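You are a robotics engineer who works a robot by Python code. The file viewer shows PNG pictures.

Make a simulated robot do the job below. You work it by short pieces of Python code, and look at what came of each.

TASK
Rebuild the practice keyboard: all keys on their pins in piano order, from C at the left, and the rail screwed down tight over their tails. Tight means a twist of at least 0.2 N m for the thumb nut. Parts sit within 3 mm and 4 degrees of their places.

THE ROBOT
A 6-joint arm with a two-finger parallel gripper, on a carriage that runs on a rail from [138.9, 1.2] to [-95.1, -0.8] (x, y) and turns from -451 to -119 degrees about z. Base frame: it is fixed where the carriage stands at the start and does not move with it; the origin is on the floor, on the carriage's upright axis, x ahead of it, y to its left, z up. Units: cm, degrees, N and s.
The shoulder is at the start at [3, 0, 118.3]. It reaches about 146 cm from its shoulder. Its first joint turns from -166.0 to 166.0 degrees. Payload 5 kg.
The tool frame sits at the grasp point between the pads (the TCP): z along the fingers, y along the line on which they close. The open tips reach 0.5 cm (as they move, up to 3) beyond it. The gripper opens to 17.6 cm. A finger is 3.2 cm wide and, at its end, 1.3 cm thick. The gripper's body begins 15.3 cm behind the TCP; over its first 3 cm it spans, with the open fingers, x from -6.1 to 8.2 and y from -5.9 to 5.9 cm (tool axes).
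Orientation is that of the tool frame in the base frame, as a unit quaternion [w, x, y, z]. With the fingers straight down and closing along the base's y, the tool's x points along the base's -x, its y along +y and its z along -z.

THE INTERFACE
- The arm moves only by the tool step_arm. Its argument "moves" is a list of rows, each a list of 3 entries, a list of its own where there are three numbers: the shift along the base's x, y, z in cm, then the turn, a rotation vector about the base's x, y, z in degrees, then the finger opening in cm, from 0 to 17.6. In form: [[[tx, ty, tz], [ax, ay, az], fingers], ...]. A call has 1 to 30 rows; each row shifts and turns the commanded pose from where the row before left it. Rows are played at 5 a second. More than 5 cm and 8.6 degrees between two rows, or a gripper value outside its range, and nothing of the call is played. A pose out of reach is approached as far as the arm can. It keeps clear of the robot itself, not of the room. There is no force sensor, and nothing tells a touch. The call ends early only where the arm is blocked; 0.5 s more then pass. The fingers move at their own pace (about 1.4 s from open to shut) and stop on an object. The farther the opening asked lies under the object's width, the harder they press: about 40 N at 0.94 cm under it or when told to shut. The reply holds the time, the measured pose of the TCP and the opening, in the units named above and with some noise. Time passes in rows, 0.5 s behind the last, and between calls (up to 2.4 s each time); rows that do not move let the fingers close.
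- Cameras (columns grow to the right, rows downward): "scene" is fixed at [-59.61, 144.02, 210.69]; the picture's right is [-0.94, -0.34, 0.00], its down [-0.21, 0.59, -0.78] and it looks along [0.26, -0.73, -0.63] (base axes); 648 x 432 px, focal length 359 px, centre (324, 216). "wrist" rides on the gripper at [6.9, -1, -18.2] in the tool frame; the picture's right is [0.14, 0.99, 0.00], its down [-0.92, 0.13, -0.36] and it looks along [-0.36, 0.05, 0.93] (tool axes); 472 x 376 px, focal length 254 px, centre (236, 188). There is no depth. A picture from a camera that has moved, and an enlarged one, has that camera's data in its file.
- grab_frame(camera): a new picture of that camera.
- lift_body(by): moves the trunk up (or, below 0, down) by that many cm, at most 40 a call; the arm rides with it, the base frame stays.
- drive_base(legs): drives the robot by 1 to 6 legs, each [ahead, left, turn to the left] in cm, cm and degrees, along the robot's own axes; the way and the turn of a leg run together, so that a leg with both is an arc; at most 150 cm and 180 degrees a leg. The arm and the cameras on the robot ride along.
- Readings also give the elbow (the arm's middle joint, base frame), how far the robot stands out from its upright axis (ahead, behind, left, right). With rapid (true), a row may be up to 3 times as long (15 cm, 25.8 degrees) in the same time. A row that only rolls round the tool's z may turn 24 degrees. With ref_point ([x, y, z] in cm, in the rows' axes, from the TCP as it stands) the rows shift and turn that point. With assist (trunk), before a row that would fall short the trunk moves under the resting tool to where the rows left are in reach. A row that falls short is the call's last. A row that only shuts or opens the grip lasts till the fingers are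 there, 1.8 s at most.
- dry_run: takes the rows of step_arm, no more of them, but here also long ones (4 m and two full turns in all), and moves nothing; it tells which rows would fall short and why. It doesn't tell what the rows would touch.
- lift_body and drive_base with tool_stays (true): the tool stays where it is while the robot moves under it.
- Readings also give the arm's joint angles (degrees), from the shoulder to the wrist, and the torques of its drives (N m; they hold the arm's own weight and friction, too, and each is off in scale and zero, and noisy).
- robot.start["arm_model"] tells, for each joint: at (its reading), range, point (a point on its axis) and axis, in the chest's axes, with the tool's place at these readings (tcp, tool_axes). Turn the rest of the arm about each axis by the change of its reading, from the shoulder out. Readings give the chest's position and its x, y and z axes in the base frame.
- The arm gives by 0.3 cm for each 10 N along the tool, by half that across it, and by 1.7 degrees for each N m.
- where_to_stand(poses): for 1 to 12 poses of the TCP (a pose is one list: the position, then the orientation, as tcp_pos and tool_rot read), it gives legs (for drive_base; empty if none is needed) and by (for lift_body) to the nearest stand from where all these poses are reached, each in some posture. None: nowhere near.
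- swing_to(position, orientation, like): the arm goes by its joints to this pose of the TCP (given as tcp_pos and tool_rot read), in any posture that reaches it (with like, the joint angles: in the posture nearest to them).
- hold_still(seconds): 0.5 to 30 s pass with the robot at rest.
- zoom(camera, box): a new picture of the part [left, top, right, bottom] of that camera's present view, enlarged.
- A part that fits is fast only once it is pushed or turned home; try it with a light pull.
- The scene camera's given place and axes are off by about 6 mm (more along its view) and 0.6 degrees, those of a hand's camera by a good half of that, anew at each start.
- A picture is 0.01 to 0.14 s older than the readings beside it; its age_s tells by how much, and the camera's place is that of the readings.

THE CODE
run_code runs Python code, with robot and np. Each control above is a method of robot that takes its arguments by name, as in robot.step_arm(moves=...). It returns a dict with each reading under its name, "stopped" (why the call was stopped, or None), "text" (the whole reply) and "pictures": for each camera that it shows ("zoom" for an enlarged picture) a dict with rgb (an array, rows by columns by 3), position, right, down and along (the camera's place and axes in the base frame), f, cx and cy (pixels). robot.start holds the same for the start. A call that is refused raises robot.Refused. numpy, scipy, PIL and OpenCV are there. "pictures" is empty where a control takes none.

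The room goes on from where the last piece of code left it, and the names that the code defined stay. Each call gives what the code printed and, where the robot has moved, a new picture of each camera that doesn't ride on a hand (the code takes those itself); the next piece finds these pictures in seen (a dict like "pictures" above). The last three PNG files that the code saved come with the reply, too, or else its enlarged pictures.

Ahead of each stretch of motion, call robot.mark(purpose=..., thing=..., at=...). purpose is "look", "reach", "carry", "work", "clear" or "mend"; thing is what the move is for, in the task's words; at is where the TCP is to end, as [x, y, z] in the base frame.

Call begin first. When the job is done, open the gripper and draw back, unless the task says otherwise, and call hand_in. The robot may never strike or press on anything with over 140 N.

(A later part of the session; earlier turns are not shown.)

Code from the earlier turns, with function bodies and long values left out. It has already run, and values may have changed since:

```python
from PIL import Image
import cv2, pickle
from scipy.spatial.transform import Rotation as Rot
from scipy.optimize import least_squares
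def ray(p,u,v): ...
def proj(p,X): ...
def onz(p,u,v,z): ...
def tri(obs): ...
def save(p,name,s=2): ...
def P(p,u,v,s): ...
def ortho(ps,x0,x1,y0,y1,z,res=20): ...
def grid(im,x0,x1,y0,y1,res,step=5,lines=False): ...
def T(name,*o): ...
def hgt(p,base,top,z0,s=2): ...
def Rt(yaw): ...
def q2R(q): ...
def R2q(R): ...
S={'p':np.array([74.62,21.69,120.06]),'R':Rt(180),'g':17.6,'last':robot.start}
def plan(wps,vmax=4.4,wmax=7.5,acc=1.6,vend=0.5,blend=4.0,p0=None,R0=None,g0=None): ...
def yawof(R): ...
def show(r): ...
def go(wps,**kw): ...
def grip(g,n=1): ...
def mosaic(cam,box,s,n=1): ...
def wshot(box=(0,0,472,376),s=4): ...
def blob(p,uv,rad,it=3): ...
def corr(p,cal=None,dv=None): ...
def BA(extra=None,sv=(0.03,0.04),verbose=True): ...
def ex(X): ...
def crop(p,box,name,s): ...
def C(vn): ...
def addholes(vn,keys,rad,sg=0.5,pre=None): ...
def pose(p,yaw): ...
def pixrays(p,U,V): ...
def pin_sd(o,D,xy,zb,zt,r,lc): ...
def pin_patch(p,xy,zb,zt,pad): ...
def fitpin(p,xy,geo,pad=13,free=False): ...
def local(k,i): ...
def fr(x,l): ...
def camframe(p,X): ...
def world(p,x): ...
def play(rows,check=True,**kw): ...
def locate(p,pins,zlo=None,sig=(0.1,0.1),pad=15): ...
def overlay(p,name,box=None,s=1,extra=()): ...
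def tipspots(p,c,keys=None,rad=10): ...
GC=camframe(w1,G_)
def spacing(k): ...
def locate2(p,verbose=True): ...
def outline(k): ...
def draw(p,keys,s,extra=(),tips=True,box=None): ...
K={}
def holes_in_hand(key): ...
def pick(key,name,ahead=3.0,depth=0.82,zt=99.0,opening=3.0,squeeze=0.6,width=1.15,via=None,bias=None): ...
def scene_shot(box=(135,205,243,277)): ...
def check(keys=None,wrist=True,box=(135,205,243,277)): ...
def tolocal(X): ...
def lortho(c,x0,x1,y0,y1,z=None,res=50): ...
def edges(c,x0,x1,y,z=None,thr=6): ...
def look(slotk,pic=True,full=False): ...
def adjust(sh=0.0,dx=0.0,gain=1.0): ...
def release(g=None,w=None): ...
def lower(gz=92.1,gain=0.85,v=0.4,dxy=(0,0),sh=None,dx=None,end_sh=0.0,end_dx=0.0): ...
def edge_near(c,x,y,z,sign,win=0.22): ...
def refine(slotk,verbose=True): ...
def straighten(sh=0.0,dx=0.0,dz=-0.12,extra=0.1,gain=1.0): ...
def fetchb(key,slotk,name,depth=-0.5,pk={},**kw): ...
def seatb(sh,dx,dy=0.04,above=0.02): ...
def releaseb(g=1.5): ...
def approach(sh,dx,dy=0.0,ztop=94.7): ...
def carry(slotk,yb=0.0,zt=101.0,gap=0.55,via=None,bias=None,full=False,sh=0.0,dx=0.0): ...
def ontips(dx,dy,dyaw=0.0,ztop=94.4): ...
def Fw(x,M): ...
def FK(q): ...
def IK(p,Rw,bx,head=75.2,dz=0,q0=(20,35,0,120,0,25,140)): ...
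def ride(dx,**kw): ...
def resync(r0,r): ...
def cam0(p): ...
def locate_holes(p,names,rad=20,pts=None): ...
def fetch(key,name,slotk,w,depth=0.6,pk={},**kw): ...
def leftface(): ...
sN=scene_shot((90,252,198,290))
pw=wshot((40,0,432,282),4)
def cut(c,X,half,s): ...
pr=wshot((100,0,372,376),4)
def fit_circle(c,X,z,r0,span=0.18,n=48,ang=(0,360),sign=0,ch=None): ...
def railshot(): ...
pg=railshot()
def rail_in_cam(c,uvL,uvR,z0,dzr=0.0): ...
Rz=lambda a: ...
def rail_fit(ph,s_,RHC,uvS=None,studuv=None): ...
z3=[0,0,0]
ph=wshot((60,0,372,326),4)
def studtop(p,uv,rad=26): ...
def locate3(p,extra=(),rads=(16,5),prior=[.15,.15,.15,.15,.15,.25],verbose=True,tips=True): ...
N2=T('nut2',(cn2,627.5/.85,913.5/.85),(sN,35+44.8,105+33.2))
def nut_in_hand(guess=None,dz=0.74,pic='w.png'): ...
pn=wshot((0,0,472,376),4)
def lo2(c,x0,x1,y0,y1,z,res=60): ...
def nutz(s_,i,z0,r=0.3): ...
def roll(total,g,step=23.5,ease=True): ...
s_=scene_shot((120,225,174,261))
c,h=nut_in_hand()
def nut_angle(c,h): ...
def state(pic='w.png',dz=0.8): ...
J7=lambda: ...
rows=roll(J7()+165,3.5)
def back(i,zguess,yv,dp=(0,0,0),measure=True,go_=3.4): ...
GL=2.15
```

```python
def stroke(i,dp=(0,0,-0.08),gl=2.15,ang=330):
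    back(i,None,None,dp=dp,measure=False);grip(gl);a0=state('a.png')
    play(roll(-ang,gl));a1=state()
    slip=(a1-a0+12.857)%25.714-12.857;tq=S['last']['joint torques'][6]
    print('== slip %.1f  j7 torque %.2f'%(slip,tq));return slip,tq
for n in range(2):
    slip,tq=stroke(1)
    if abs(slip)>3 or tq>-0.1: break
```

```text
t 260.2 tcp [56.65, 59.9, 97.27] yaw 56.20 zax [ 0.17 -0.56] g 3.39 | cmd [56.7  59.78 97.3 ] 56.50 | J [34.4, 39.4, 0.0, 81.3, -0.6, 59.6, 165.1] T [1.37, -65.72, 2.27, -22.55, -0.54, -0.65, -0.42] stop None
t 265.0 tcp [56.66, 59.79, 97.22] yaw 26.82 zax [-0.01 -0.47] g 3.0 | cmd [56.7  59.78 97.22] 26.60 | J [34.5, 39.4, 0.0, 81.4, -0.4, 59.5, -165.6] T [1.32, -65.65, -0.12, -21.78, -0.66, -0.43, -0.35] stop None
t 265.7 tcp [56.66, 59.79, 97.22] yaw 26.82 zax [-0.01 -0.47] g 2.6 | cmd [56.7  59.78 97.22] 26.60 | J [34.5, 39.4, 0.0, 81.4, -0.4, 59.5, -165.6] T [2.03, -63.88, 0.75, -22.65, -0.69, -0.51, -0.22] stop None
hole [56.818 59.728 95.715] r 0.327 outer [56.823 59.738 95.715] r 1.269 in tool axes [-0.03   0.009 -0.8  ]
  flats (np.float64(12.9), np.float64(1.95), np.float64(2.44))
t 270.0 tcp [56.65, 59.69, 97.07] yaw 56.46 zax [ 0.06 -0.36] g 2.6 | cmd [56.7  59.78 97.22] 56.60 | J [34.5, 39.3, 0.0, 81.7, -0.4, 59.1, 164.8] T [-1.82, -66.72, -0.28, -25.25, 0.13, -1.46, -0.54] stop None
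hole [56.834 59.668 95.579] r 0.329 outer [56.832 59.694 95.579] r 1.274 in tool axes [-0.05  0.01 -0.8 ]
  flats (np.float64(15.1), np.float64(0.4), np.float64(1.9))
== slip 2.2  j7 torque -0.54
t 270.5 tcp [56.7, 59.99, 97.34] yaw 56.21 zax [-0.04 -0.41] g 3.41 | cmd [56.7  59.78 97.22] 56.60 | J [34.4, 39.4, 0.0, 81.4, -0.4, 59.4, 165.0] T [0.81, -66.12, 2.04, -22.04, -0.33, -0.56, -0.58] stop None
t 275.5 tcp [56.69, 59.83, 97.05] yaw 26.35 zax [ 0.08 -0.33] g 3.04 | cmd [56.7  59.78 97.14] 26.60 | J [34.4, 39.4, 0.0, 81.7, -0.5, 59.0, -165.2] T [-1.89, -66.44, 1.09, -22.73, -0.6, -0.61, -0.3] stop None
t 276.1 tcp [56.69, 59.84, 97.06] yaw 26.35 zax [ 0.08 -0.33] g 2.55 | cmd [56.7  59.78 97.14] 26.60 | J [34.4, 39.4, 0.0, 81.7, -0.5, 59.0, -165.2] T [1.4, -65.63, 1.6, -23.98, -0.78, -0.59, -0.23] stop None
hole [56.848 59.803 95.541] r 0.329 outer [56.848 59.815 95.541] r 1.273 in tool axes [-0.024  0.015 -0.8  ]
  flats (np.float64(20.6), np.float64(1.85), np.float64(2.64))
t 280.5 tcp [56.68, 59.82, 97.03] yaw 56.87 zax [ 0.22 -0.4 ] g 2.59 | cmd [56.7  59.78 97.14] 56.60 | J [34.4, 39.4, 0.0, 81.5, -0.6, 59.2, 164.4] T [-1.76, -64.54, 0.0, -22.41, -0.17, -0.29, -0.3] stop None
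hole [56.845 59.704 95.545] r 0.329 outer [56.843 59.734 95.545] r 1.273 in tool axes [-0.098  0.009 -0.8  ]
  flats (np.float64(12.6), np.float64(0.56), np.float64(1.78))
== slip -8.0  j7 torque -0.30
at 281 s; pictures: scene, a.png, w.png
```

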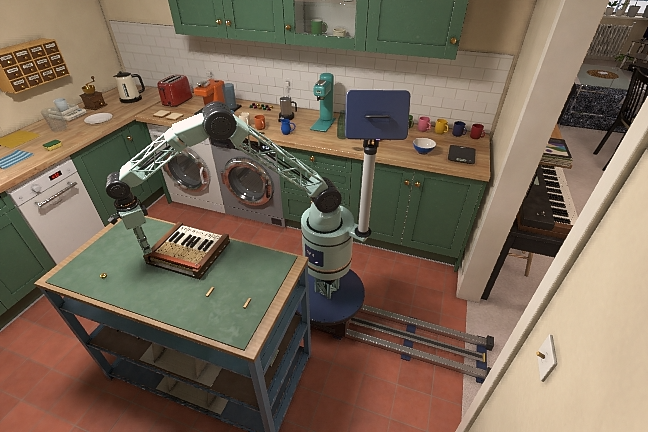

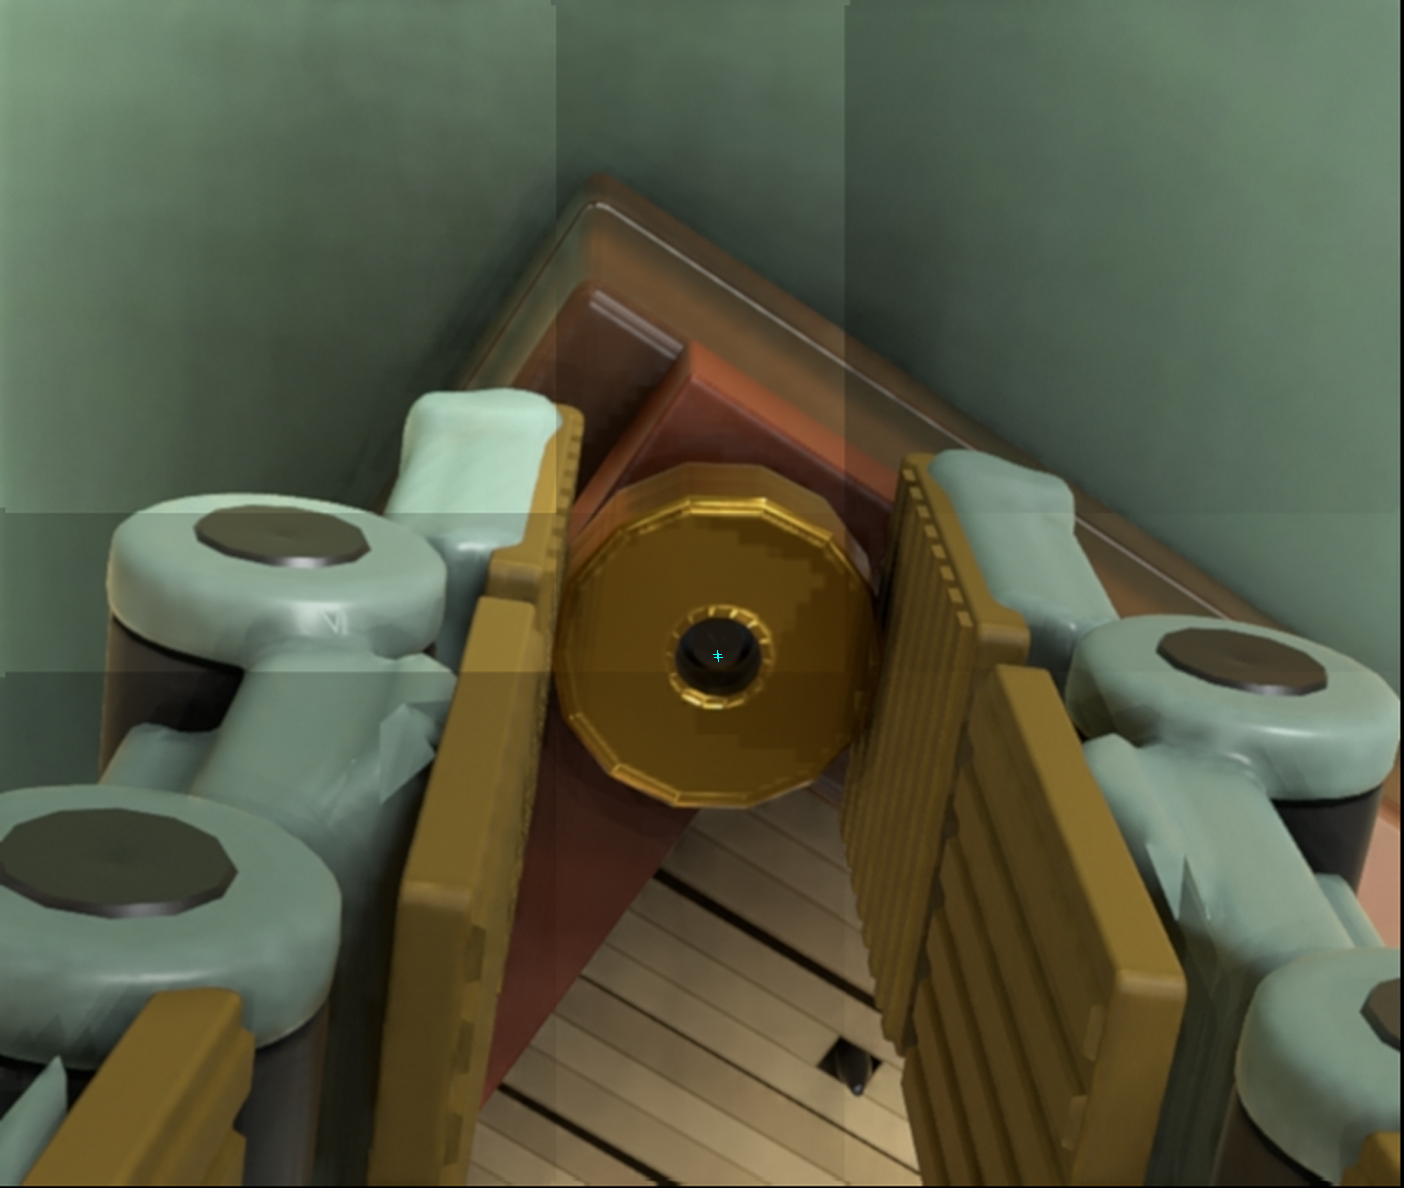

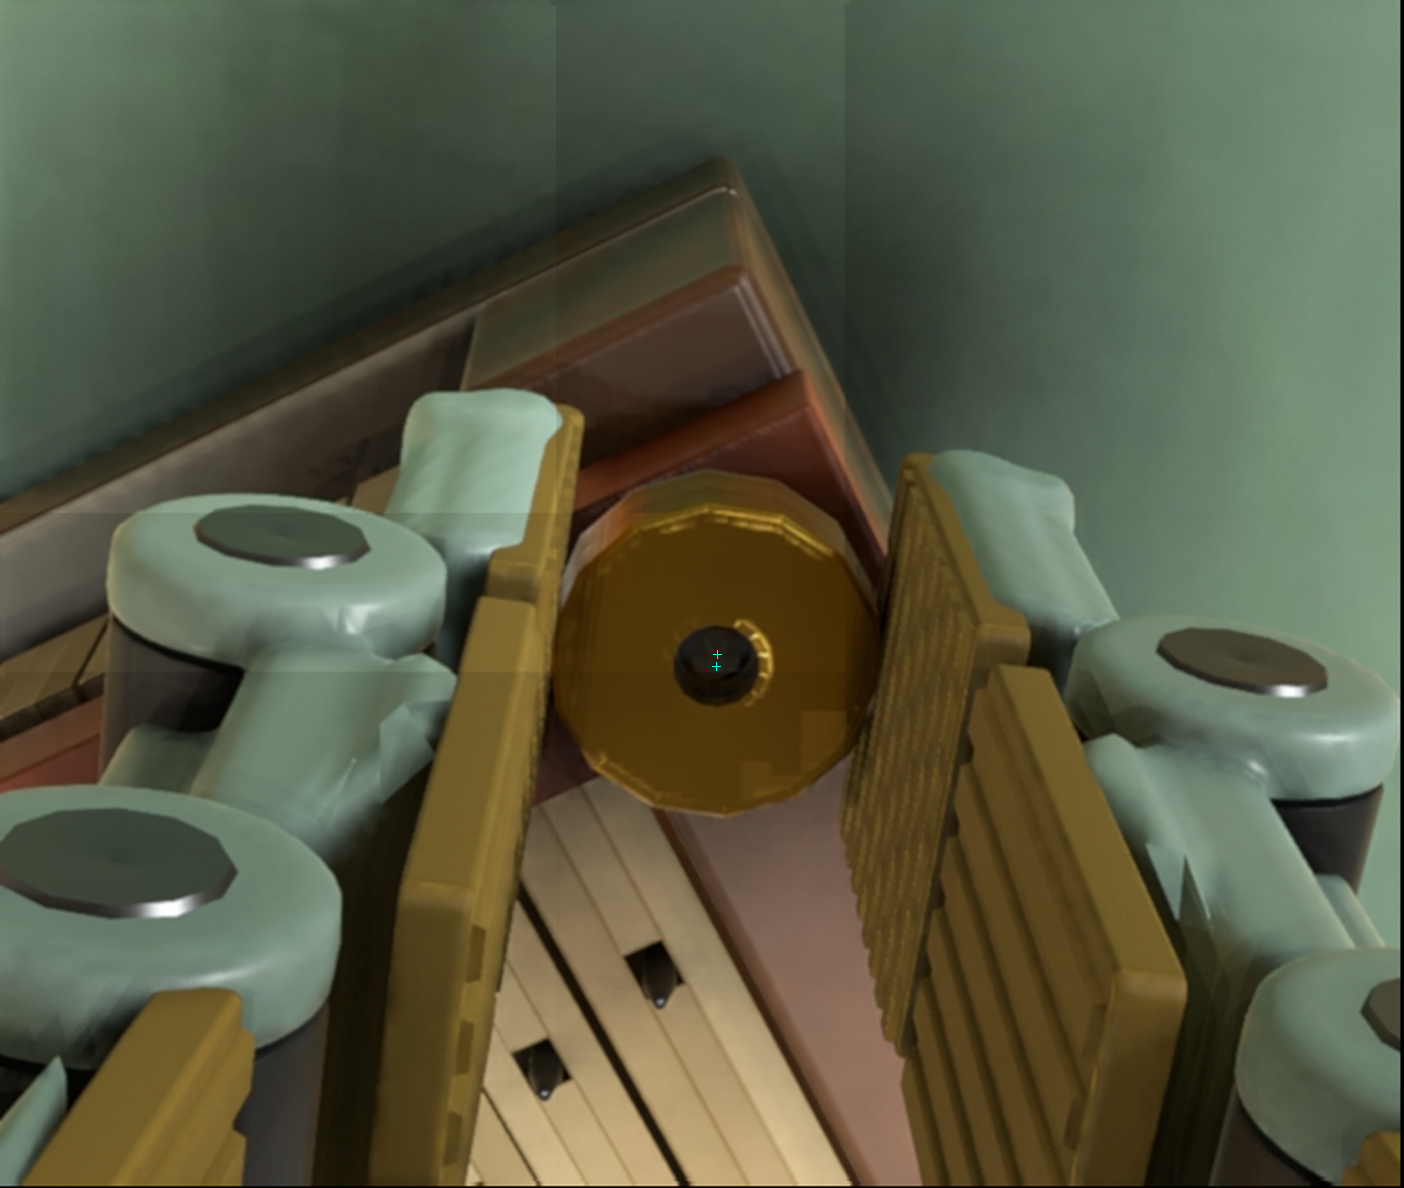

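```python
grip(3.3);play(roll(88,3.3))
s_=scene_shot((120,225,174,261));save(s_,'s.png',4.5);print('nut top',nutz(s_,1,95.5))
grip(1.65);a0=state('a.png');y0=yawof(q2R(S['last']['tool_rot']))
def tighten(step,a0,gl=1.65):
    play(roll(-step,gl));a1=state();r=S['last']
    lag=(yawof(q2R(r['tool_rot']))-yawof(S['R'])+180)%360-180
    slip=(a1-a0+5)%25.714-5
    print('== step %g slip %.1f lag %.2f j7 torque %.2f'%(step,slip,lag,r['joint torques'][6]));return a1,slip
a1,slip=tighten(12,a0)
```

```text
t 281.3 tcp [56.69, 59.82, 97.03] yaw 56.56 zax [ 0.07 -0.61] g 3.27 | cmd [56.7  59.78 97.14] 56.60 | J [34.4, 39.5, 0.0, 81.3, -0.5, 59.5, 164.7] T [-0.08, -65.05, 2.27, -21.25, -0.59, -0.45, -0.3] stop None
t 282.9 tcp [56.53, 59.8, 97.19] yaw 144.72 zax [0.29 0.15] g 3.27 | cmd [56.7  59.78 97.14] 144.60 | J [34.6, 39.1, 0.0, 82.2, -0.1, 58.3, 76.2] T [1.59, -65.25, 0.88, -22.0, -0.87, -0.25, -0.34] stop None
nut top (np.float64(95.54), np.float64(0.03))
t 283.8 tcp [56.53, 59.82, 97.21] yaw 144.72 zax [0.29 0.15] g 2.58 | cmd [56.7  59.78 97.14] 144.60 | J [34.5, 39.1, 0.0, 82.2, 0.0, 58.2, 76.1] T [0.9, -64.74, 2.61, -21.67, -0.64, -0.74, -0.32] stop None
hole [56.844 59.778 95.698] r 0.329 outer [56.823 59.793 95.698] r 1.266 in tool axes [-0.121 -0.001 -0.8  ]
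  flats (np.float64(1.1), np.float64(1.24), np.float64(2.21))
t 284.6 tcp [56.55, 59.84, 97.2] yaw 132.82 zax [0.45 0.18] g 2.55 | cmd [56.7  59.78 97.14] 132.60 | J [34.5, 39.1, 0.0, 82.1, -0.2, 58.4, 88.1] T [1.29, -62.39, 2.04, -21.91, -0.63, -0.41, -0.22] stop None
hole [56.84  59.768 95.667] r 0.329 outer [56.829 59.798 95.667] r 1.279 in tool axes [-0.12   0.001 -0.8  ]
  flats (np.float64(11.4), np.float64(0.5), np.float64(1.94))
== step 12 slip 10.3 lag 0.22 j7 torque -0.22
at 285 s; pictures: scene, s.png, a.png, w.png
```

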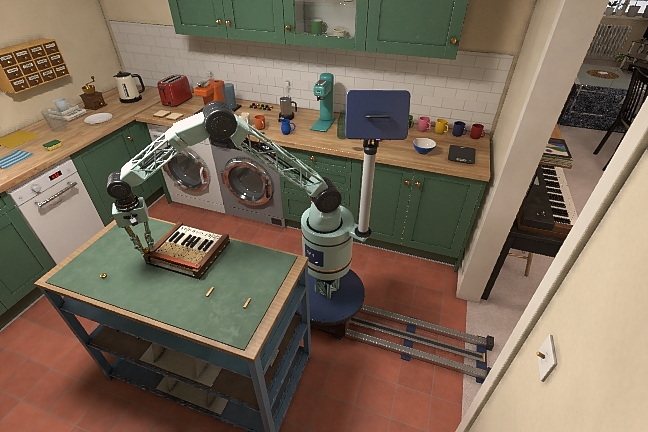

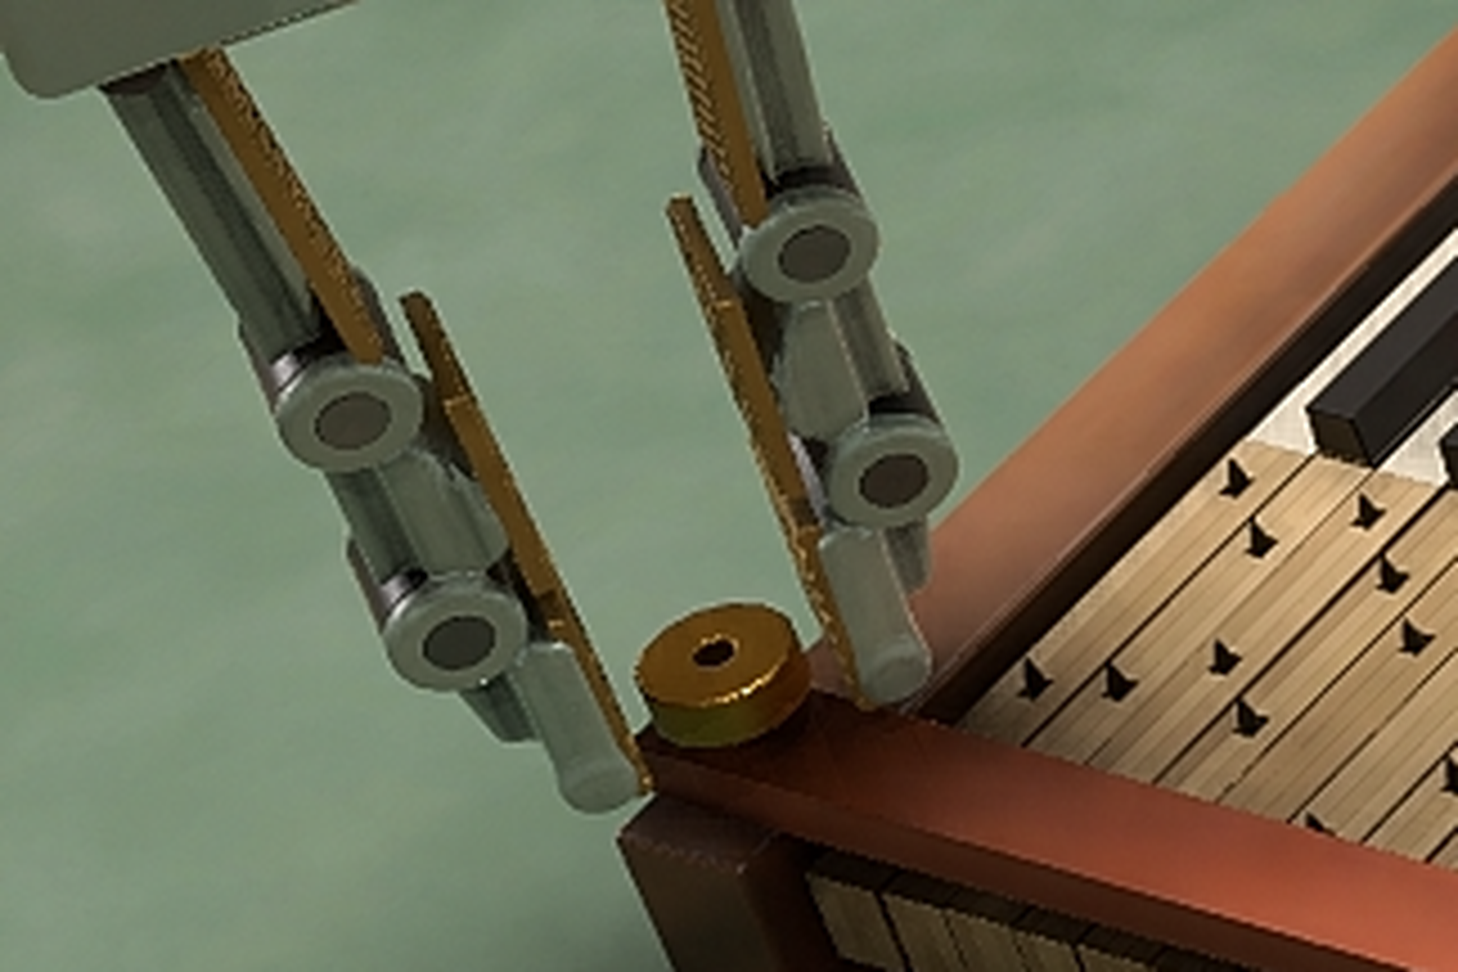

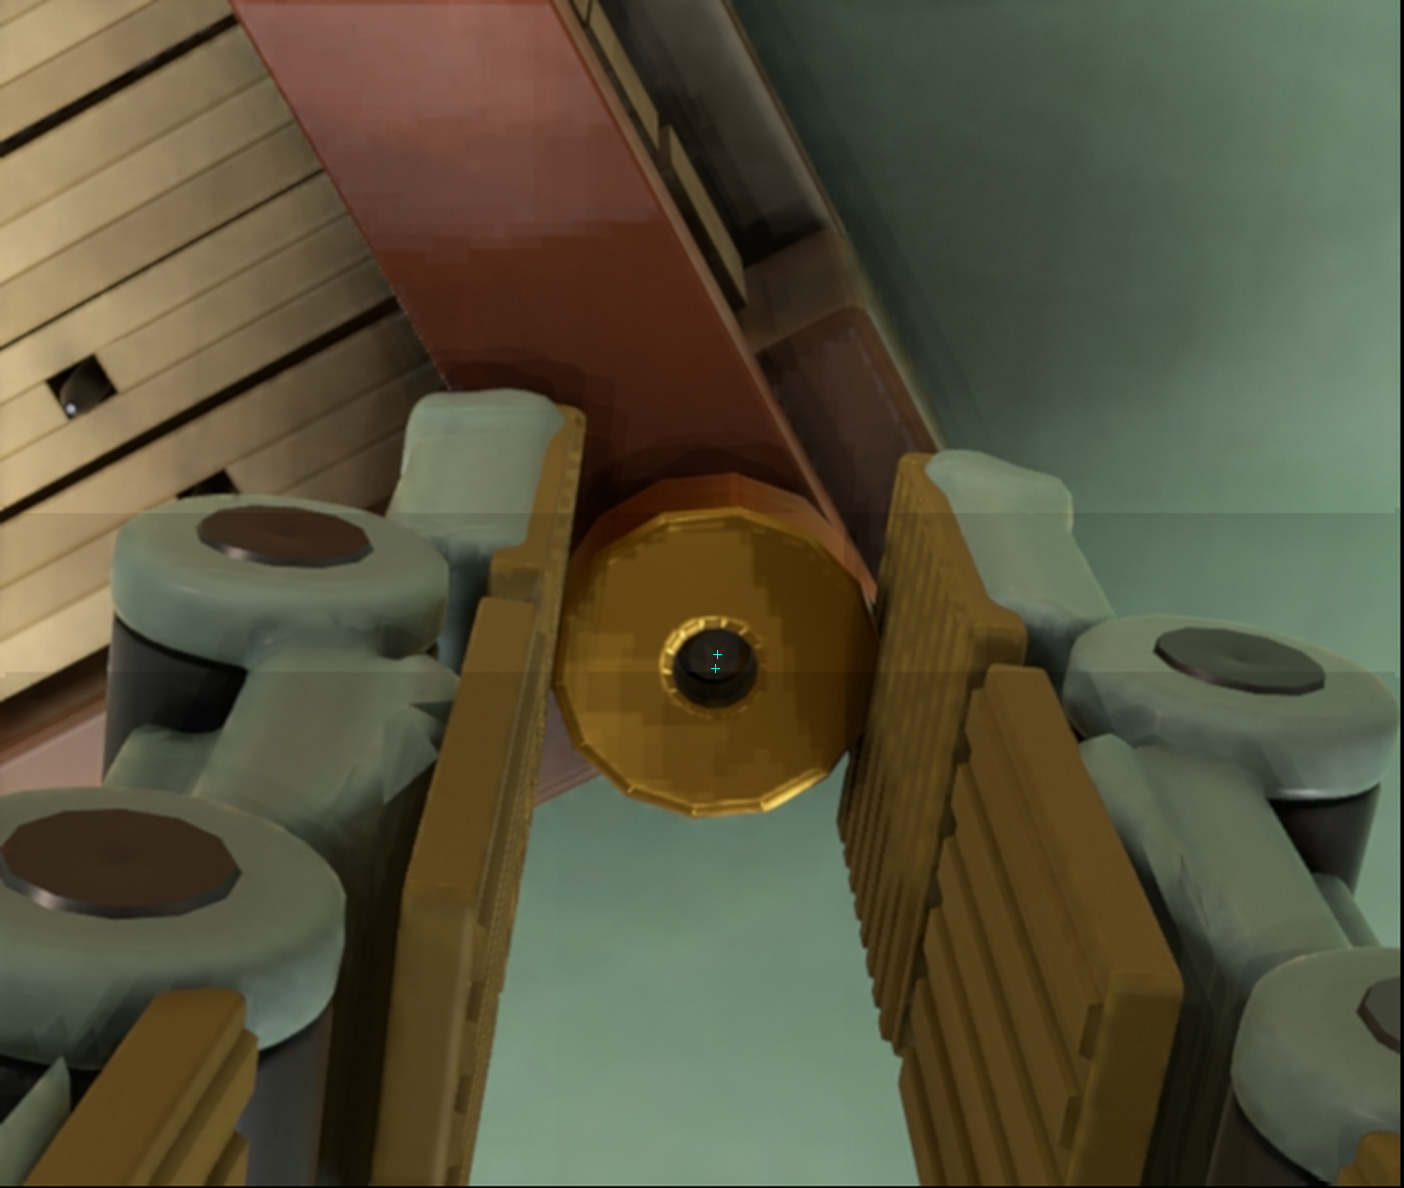

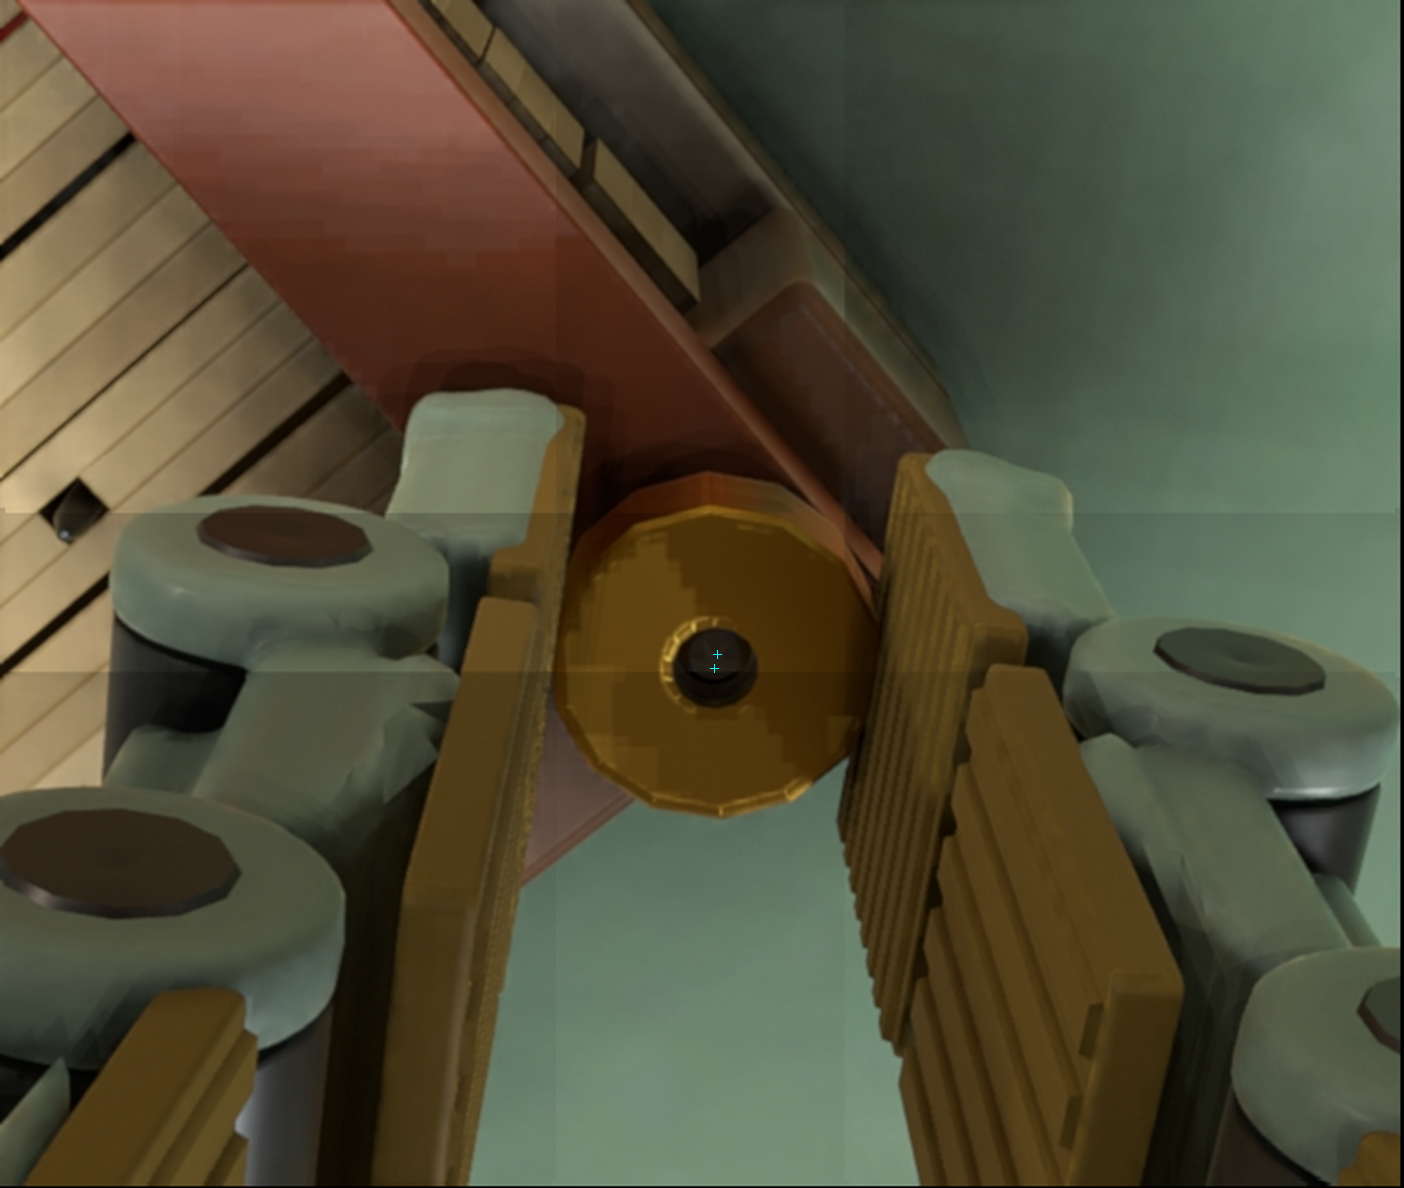

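```python
def cam_yaw(n=30):
    ys=[]
    for _ in range(n):
        p=robot.grab_frame(camera='wrist')['pictures']['wrist']
        A=np.c_[p['right'],p['down'],p['along']];B=np.array([[0.14,0.99,0],[-0.92,0.13,-0.36],[-0.36,0.05,0.93]]).T
        U,_,Vt=np.linalg.svd(A@np.linalg.inv(B));ys.append(yawof(U@Vt))
    return np.mean(ys),np.std(ys),p.get('age_s')
print(cam_yaw(12),yawof(S['R']),yawof(q2R(S['last']['tool_rot'])))
print(S['last']['text'])
for nm,pp in(('pn',pn),('ph',ph),('pg',pg),('pr',pr),('pw',pw)):
    A=np.c_[pp['right'],pp['down'],pp['along']];B=np.array([[0.14,0.99,0],[-0.92,0.13,-0.36],[-0.36,0.05,0.93]]).T
    U,_,Vt=np.linalg.svd(A@np.linalg.inv(B));print(nm,round(yawof(U@Vt),2),round(yawof(q2R(pp['q'])),2),round(yawof(pp['cmd'][1]),2))
```

```text
(np.float64(132.78328229178172), np.float64(0.0), 0.042) 132.60000000000008 132.81931801692295
time_s: 284.6
tcp_pos: [56.55, 59.84, 97.2]
tool_rot: [0.003, 0.4, 0.916, 0.003]
gripper_width: 2.55
joint angles: [34.5, 39.1, 0.0, 82.1, -0.2, 58.4, 88.1]
joint torques: [1.29, -62.39, 2.04, -21.91, -0.63, -0.41, -0.22]
elbow: [24.17, 31.99, 150.93]
joints allow a turn about the tool's z of: [80.0, -260.0]
trunk travel left (down, up): [-0.1, 34.9]
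robot x, y, heading: [-10.02, -0.27, 75.3]
stands out: [81.9, 41.1, 107.7, 169.6]
chest position: [-10.19, -0.07, 103.53]
chest axes: [[0.2523, 0.9676, 0.0], [-0.9676, 0.2523, 0.0], [0.0, 0.0, 1.0]]
pn -36.35 -36.11 -36.0
ph -179.65 -179.43 -179.5
pg 179.93 180.0 -179.6
pr -179.65 -179.43 -179.45
pw 90.38 90.49 90.84
at 285 s; pictures: none, as the robot has not moved
```

```python
def bgshot(): return wshot((0,0,472,188),4)
def rot_between(p1,p2):
    """yaw change of the hand between two wrist pictures, from the keyboard's pattern"""
    c1=corr(p1,None,cam0(p1));g=world(c1,GC)
    c2=dict(c1);c2['rgb']=p2['rgb'];c2['f']=p2['f']
    g1=cv2.cvtColor(p1['rgb'],cv2.COLOR_RGB2GRAY);g2=cv2.cvtColor(p2['rgb'],cv2.COLOR_RGB2GRAY)
    hp=lambda a:np.clip(128+3*(a.astype(np.float32)-cv2.GaussianBlur(a.astype(np.float32),(0,0),6)),0,255).astype(np.uint8)
    g1,g2=hp(g1),hp(g2)
    pts=cv2.goodFeaturesToTrack(g1,400,0.03,10);X=np.array([onz(c1,u+.5,v+.5,92.04) for u,v in pts[:,0]]);l=tolocal(X)
    m=(l[:,0]>0)&(l[:,0]<23.5)&(l[:,1]<7.3)&(l[:,1]>-13)&(pts[:,0,1]<p1['cy']-150)
    pts=pts[m];X=X[m];q,st,_=cv2.calcOpticalFlowPyrLK(g1,g2,pts,None,winSize=(25,25),maxLevel=3)
    ok=st[:,0]>0;X=X[ok];uv=q[ok,0]+.5
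    def f(x):
        c=dict(c1);Rm=Rot.from_rotvec(np.radians(x[3:])).as_matrix();c['position']=g+Rm@(c1['position']-g)+x[:3]
        for n in('right','down','along'): c[n]=Rm@c1[n]
        return np.r_[((proj(c,X)-uv)/0.3).ravel(),x/[.3,.3,.3,.3,.3,3]]
    s=least_squares(f,np.zeros(6),loss='soft_l1');cov=np.linalg.inv(s.jac.T@s.jac)
    print(len(X),'points; hand moved',s.x.round(3),'sd yaw %.3f'%np.sqrt(cov[5,5]),'res %.2f'%(np.median(np.abs(s.fun))*0.3));return s.x
a2,slip=tighten(18,a1,gl=1.2)
b1=bgshot()
r=grip(3.3);b2=bgshot();rot_between(b1,b2);save(b2,'a.png',0.8)
```

```text
t 285.7 tcp [56.58, 59.82, 97.18] yaw 115.32 zax [0.41 0.01] g 2.55 | cmd [56.7  59.78 97.14] 114.60 | J [34.5, 39.2, 0.0, 81.9, -0.3, 58.6, 105.7] T [1.3, -61.92, 1.23, -22.23, -0.31, -0.49, -0.18] stop None
hole [56.848 59.759 95.652] r 0.328 outer [56.841 59.747 95.652] r 1.241 in tool axes [-0.088  0.006 -0.8  ]
  flats (np.float64(20.1), np.float64(0.28), np.float64(1.91))
== step 18 slip 8.7 lag 0.72 j7 torque -0.18
t 286.4 tcp [56.58, 59.83, 97.18] yaw 114.91 zax [ 0.39 -0.25] g 3.22 | cmd [56.7  59.78 97.14] 114.60 | J [34.5, 39.2, 0.0, 81.9, -0.4, 58.7, 106.4] T [1.86, -65.14, 0.18, -21.42, -0.47, -0.69, -0.42] stop None
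67 points; hand moved [-0.001  0.004  0.008 -0.063 -0.047 -0.591] sd yaw 0.016 res 0.06
at 286 s; pictures: scene, w.png, a.png
```

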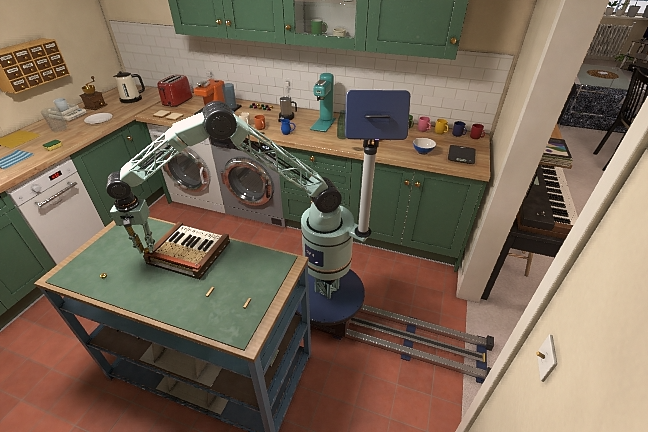

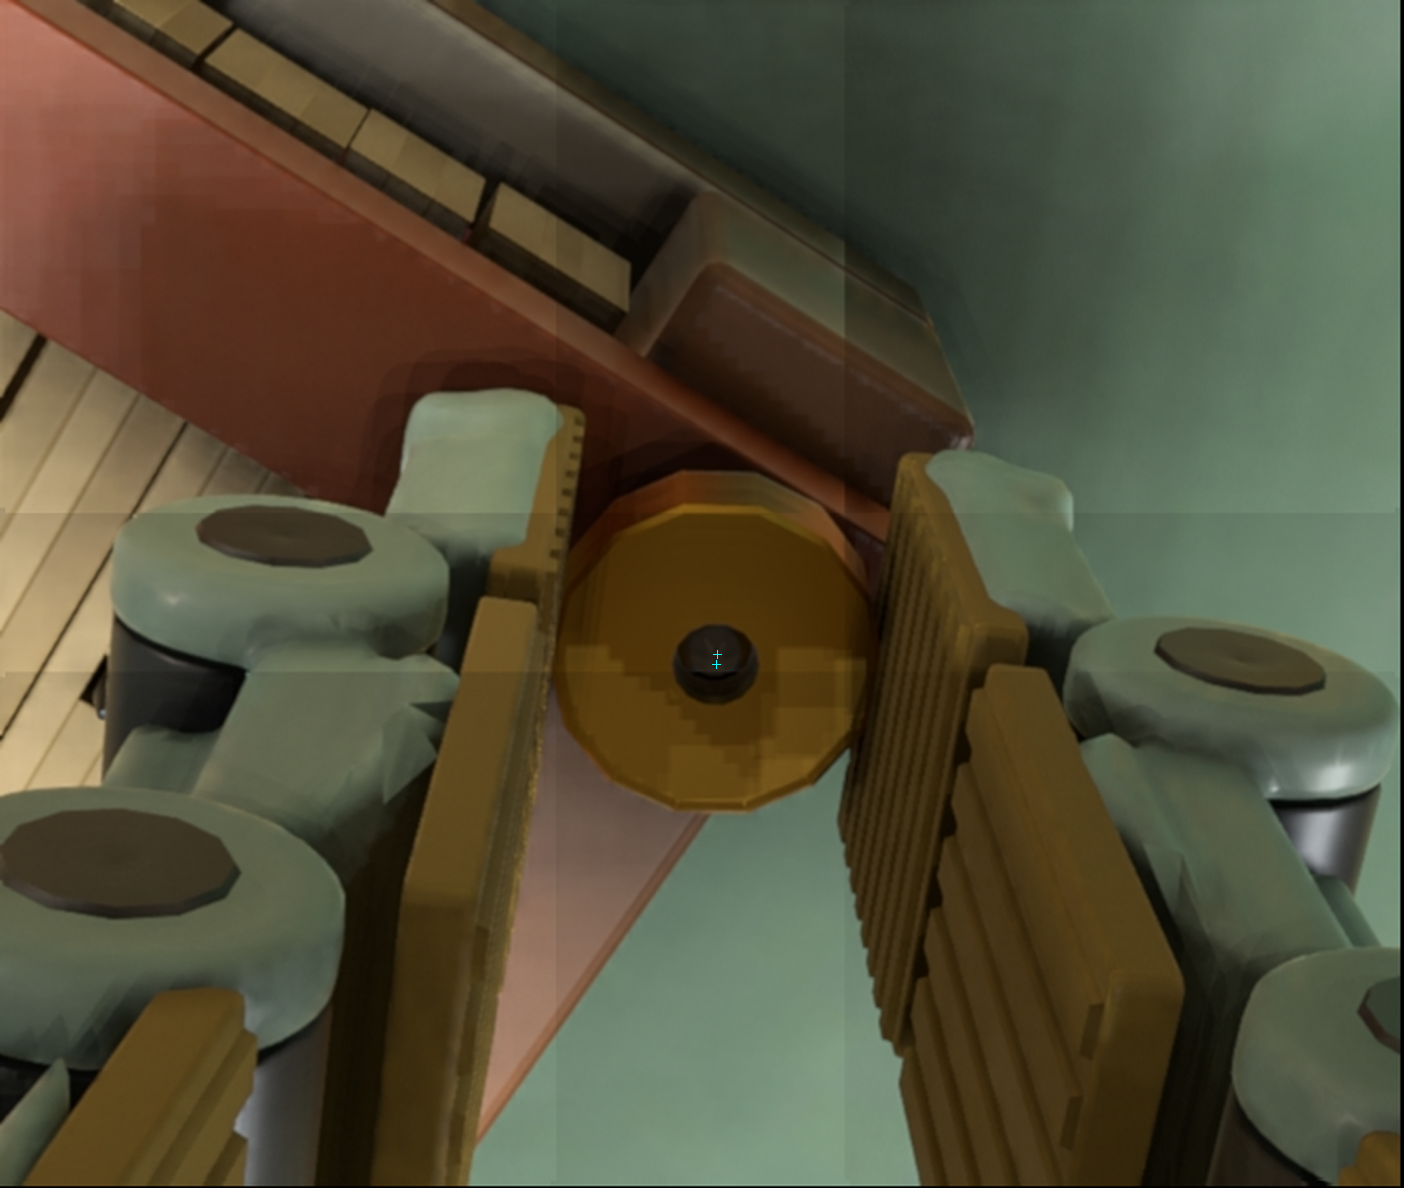

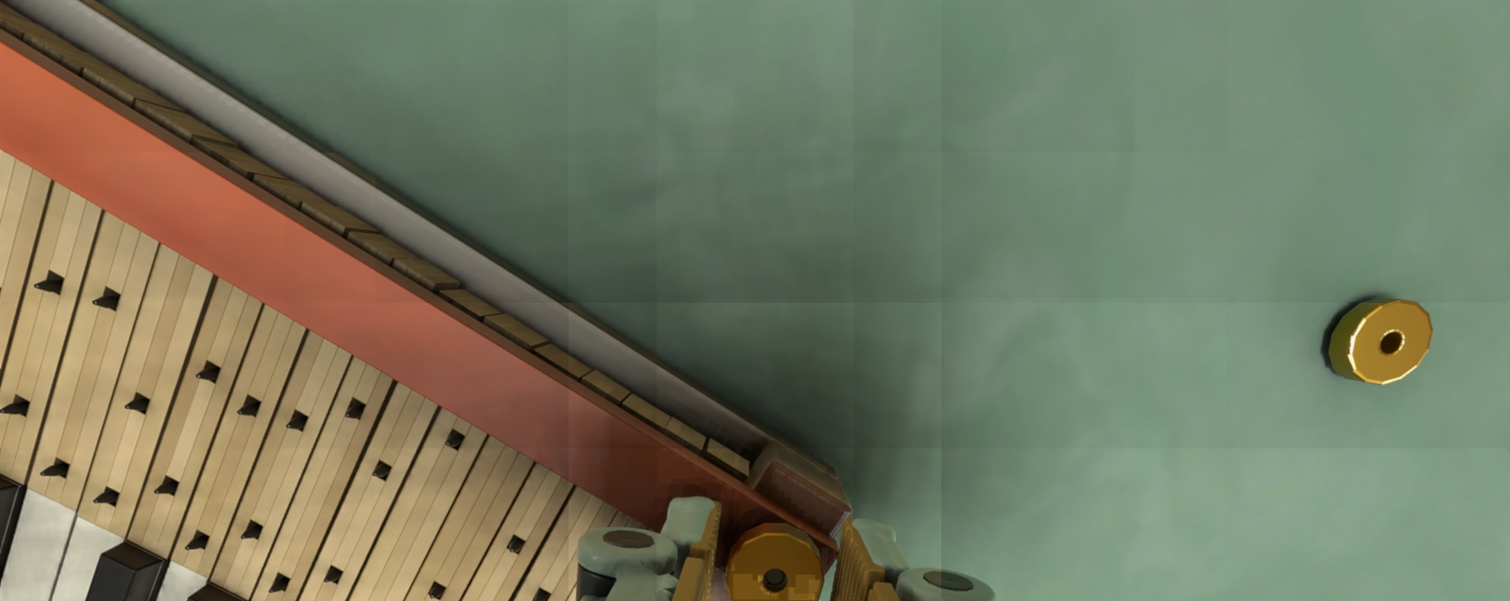

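```python
robot.mark(purpose='clear',thing='thumb nut',at=[56.7,59.8,101.0])
N2[2]=88.71;tg=N2-[0,0,0.74]-np.array([0.17,-0.03,-2.40])
rows=plan([([*S['p'][:2],101.8],125,3.6),([*tg[:2],100.5],205,4.2),(tg+[0,0,2.6],212,4.2,2.0)],blend=3.5,wmax=8.0)
robot.mark(purpose='reach',thing='second thumb nut',at=[float(x) for x in tg.round(1)])
play(rows)
c,h=None,None
pn=wshot((156,100,326,230),6);cn=corr(pn,None,cam0(pn));g_=world(cn,GC)
hn=fit_circle(cn,N2,88.71,0.33,span=0.3,sign=1,ch=(1,0,0));hn=fit_circle(cn,hn[0],88.71,0.33,span=0.08,sign=1,ch=(1,0,0))
print(hn,g_,hn[0]-g_,fit_circle(cn,hn[0],88.71,1.28,span=0.1,sign=0,ch=(1,0,-1)));print(tri([(cn,*proj(cn,hn[0])),(sN,35+44.8,105+33.2)]))
Image.fromarray(draw(cn,[],1.4,tips=False,extra=[hn[0],[*g_[:2],88.71]])).save('w.png')
```

```text
t 290.3 tcp [70.03, 74.63, 92.94] yaw -148.06 zax [-0.17  0.19] g 4.16 | cmd [70.22 74.7  92.97] -148.00 | J [33.4, 63.3, 0.0, 35.1, 0.3, 81.7, 10.0] T [-0.11, -82.28, 1.16, -24.14, -0.74, -0.35, -0.26] stop None
(array([70.3116322 , 74.84696397, 88.71      ]), np.float64(0.34199326488682713), 0.005881710036358262) [70.21628994 74.66897204 90.65461524] [ 0.09534226  0.17799194 -1.94461524] (array([70.27957131, 74.8289771 , 88.71      ]), np.float64(1.2718479984488458), 0.009477073829066818)
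(array([70.25041341, 74.78544086, 88.86619105]), [0.035, 0.035])
at 290 s; pictures: scene, w.png
```

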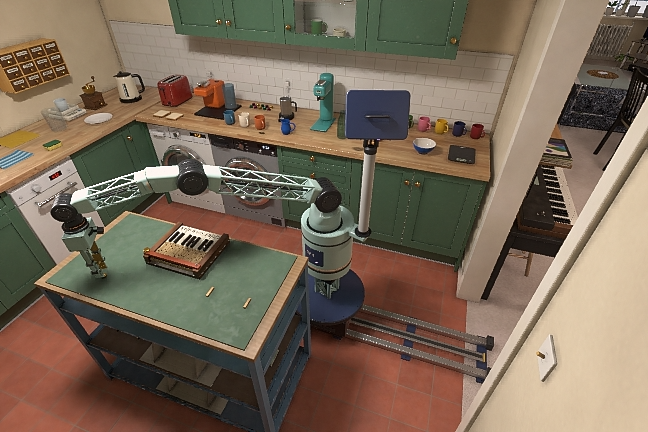

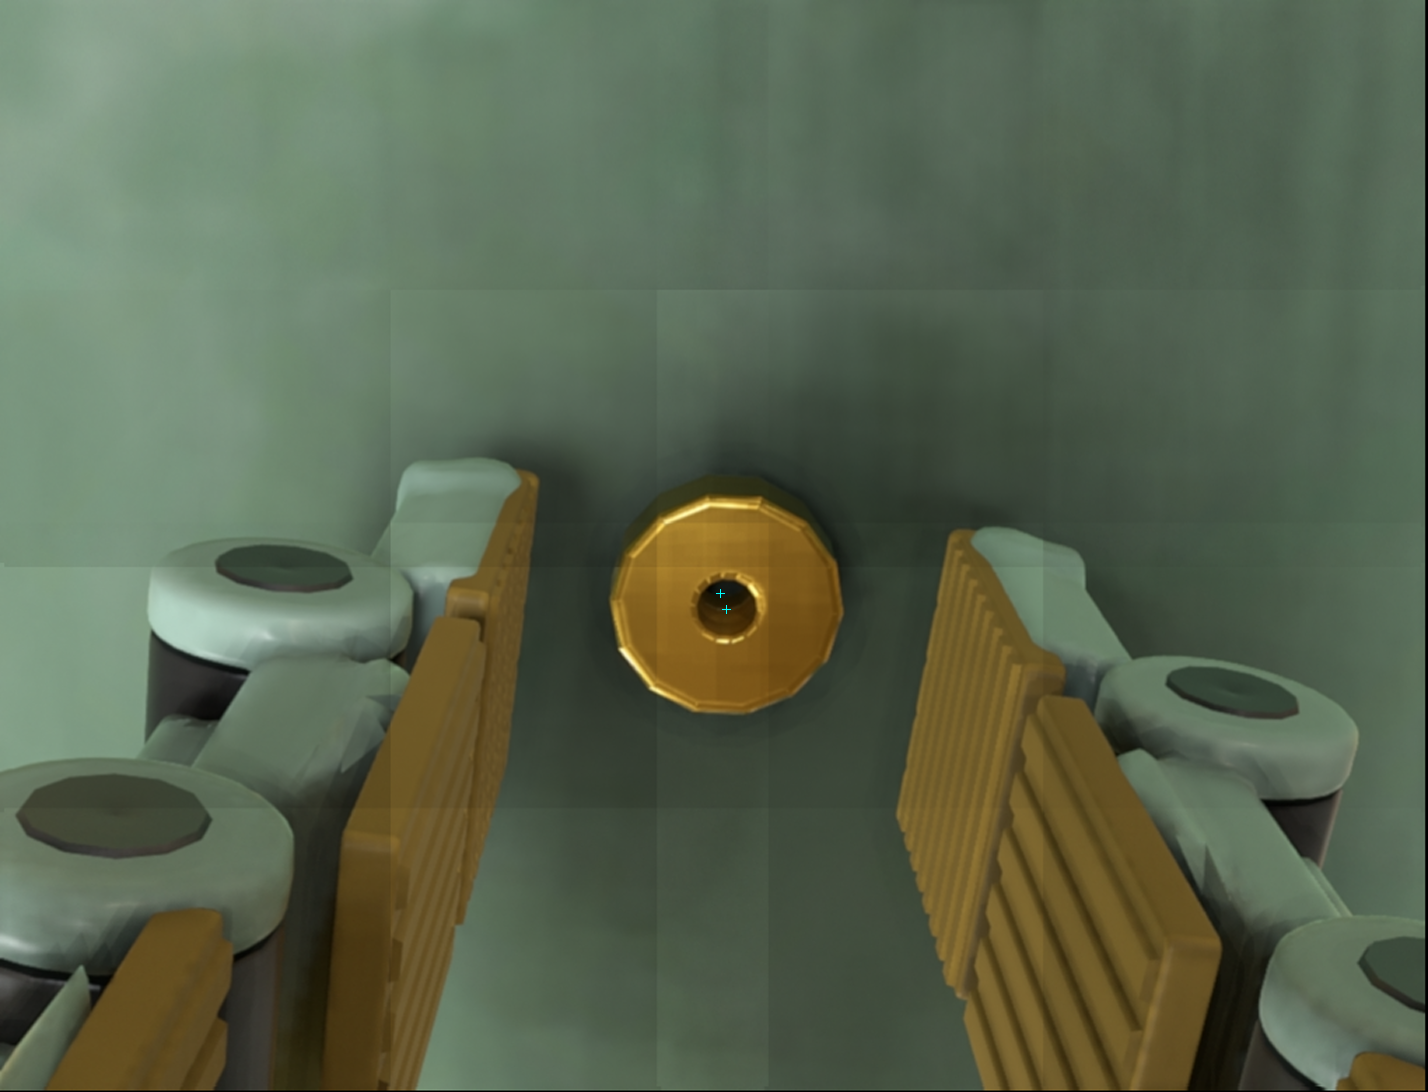

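```python
go([(S['p']+[0.03,0.10,-2.62],None,3.7,1.1)]);grip(1.9)
c,h=nut_in_hand();NC=camframe(c,h)
```

```text
t 291.4 tcp [70.14, 74.86, 90.13] yaw -148.06 zax [-0.2  0.3] g 3.67 | cmd [70.25 74.8  90.35] -148.00 | J [33.3, 63.9, 0.0, 36.8, 0.3, 79.3, 10.0] T [-0.07, -84.1, 0.63, -24.0, -0.53, -0.38, -0.28] stop None
t 292.2 tcp [70.13, 74.85, 90.14] yaw -147.95 zax [0.27 0.32] g 2.61 | cmd [70.25 74.8  90.35] -148.00 | J [33.3, 63.4, 0.0, 37.9, 0.1, 78.2, 10.1] T [0.31, -84.99, 1.53, -24.76, -0.71, -0.81, -0.25] stop None
hole [70.335 74.906 88.589] r 0.340 outer [70.307 74.887 88.589] r 1.275 in tool axes [-0.032  0.004 -0.74 ]
at 292 s; pictures: scene, w.png
```

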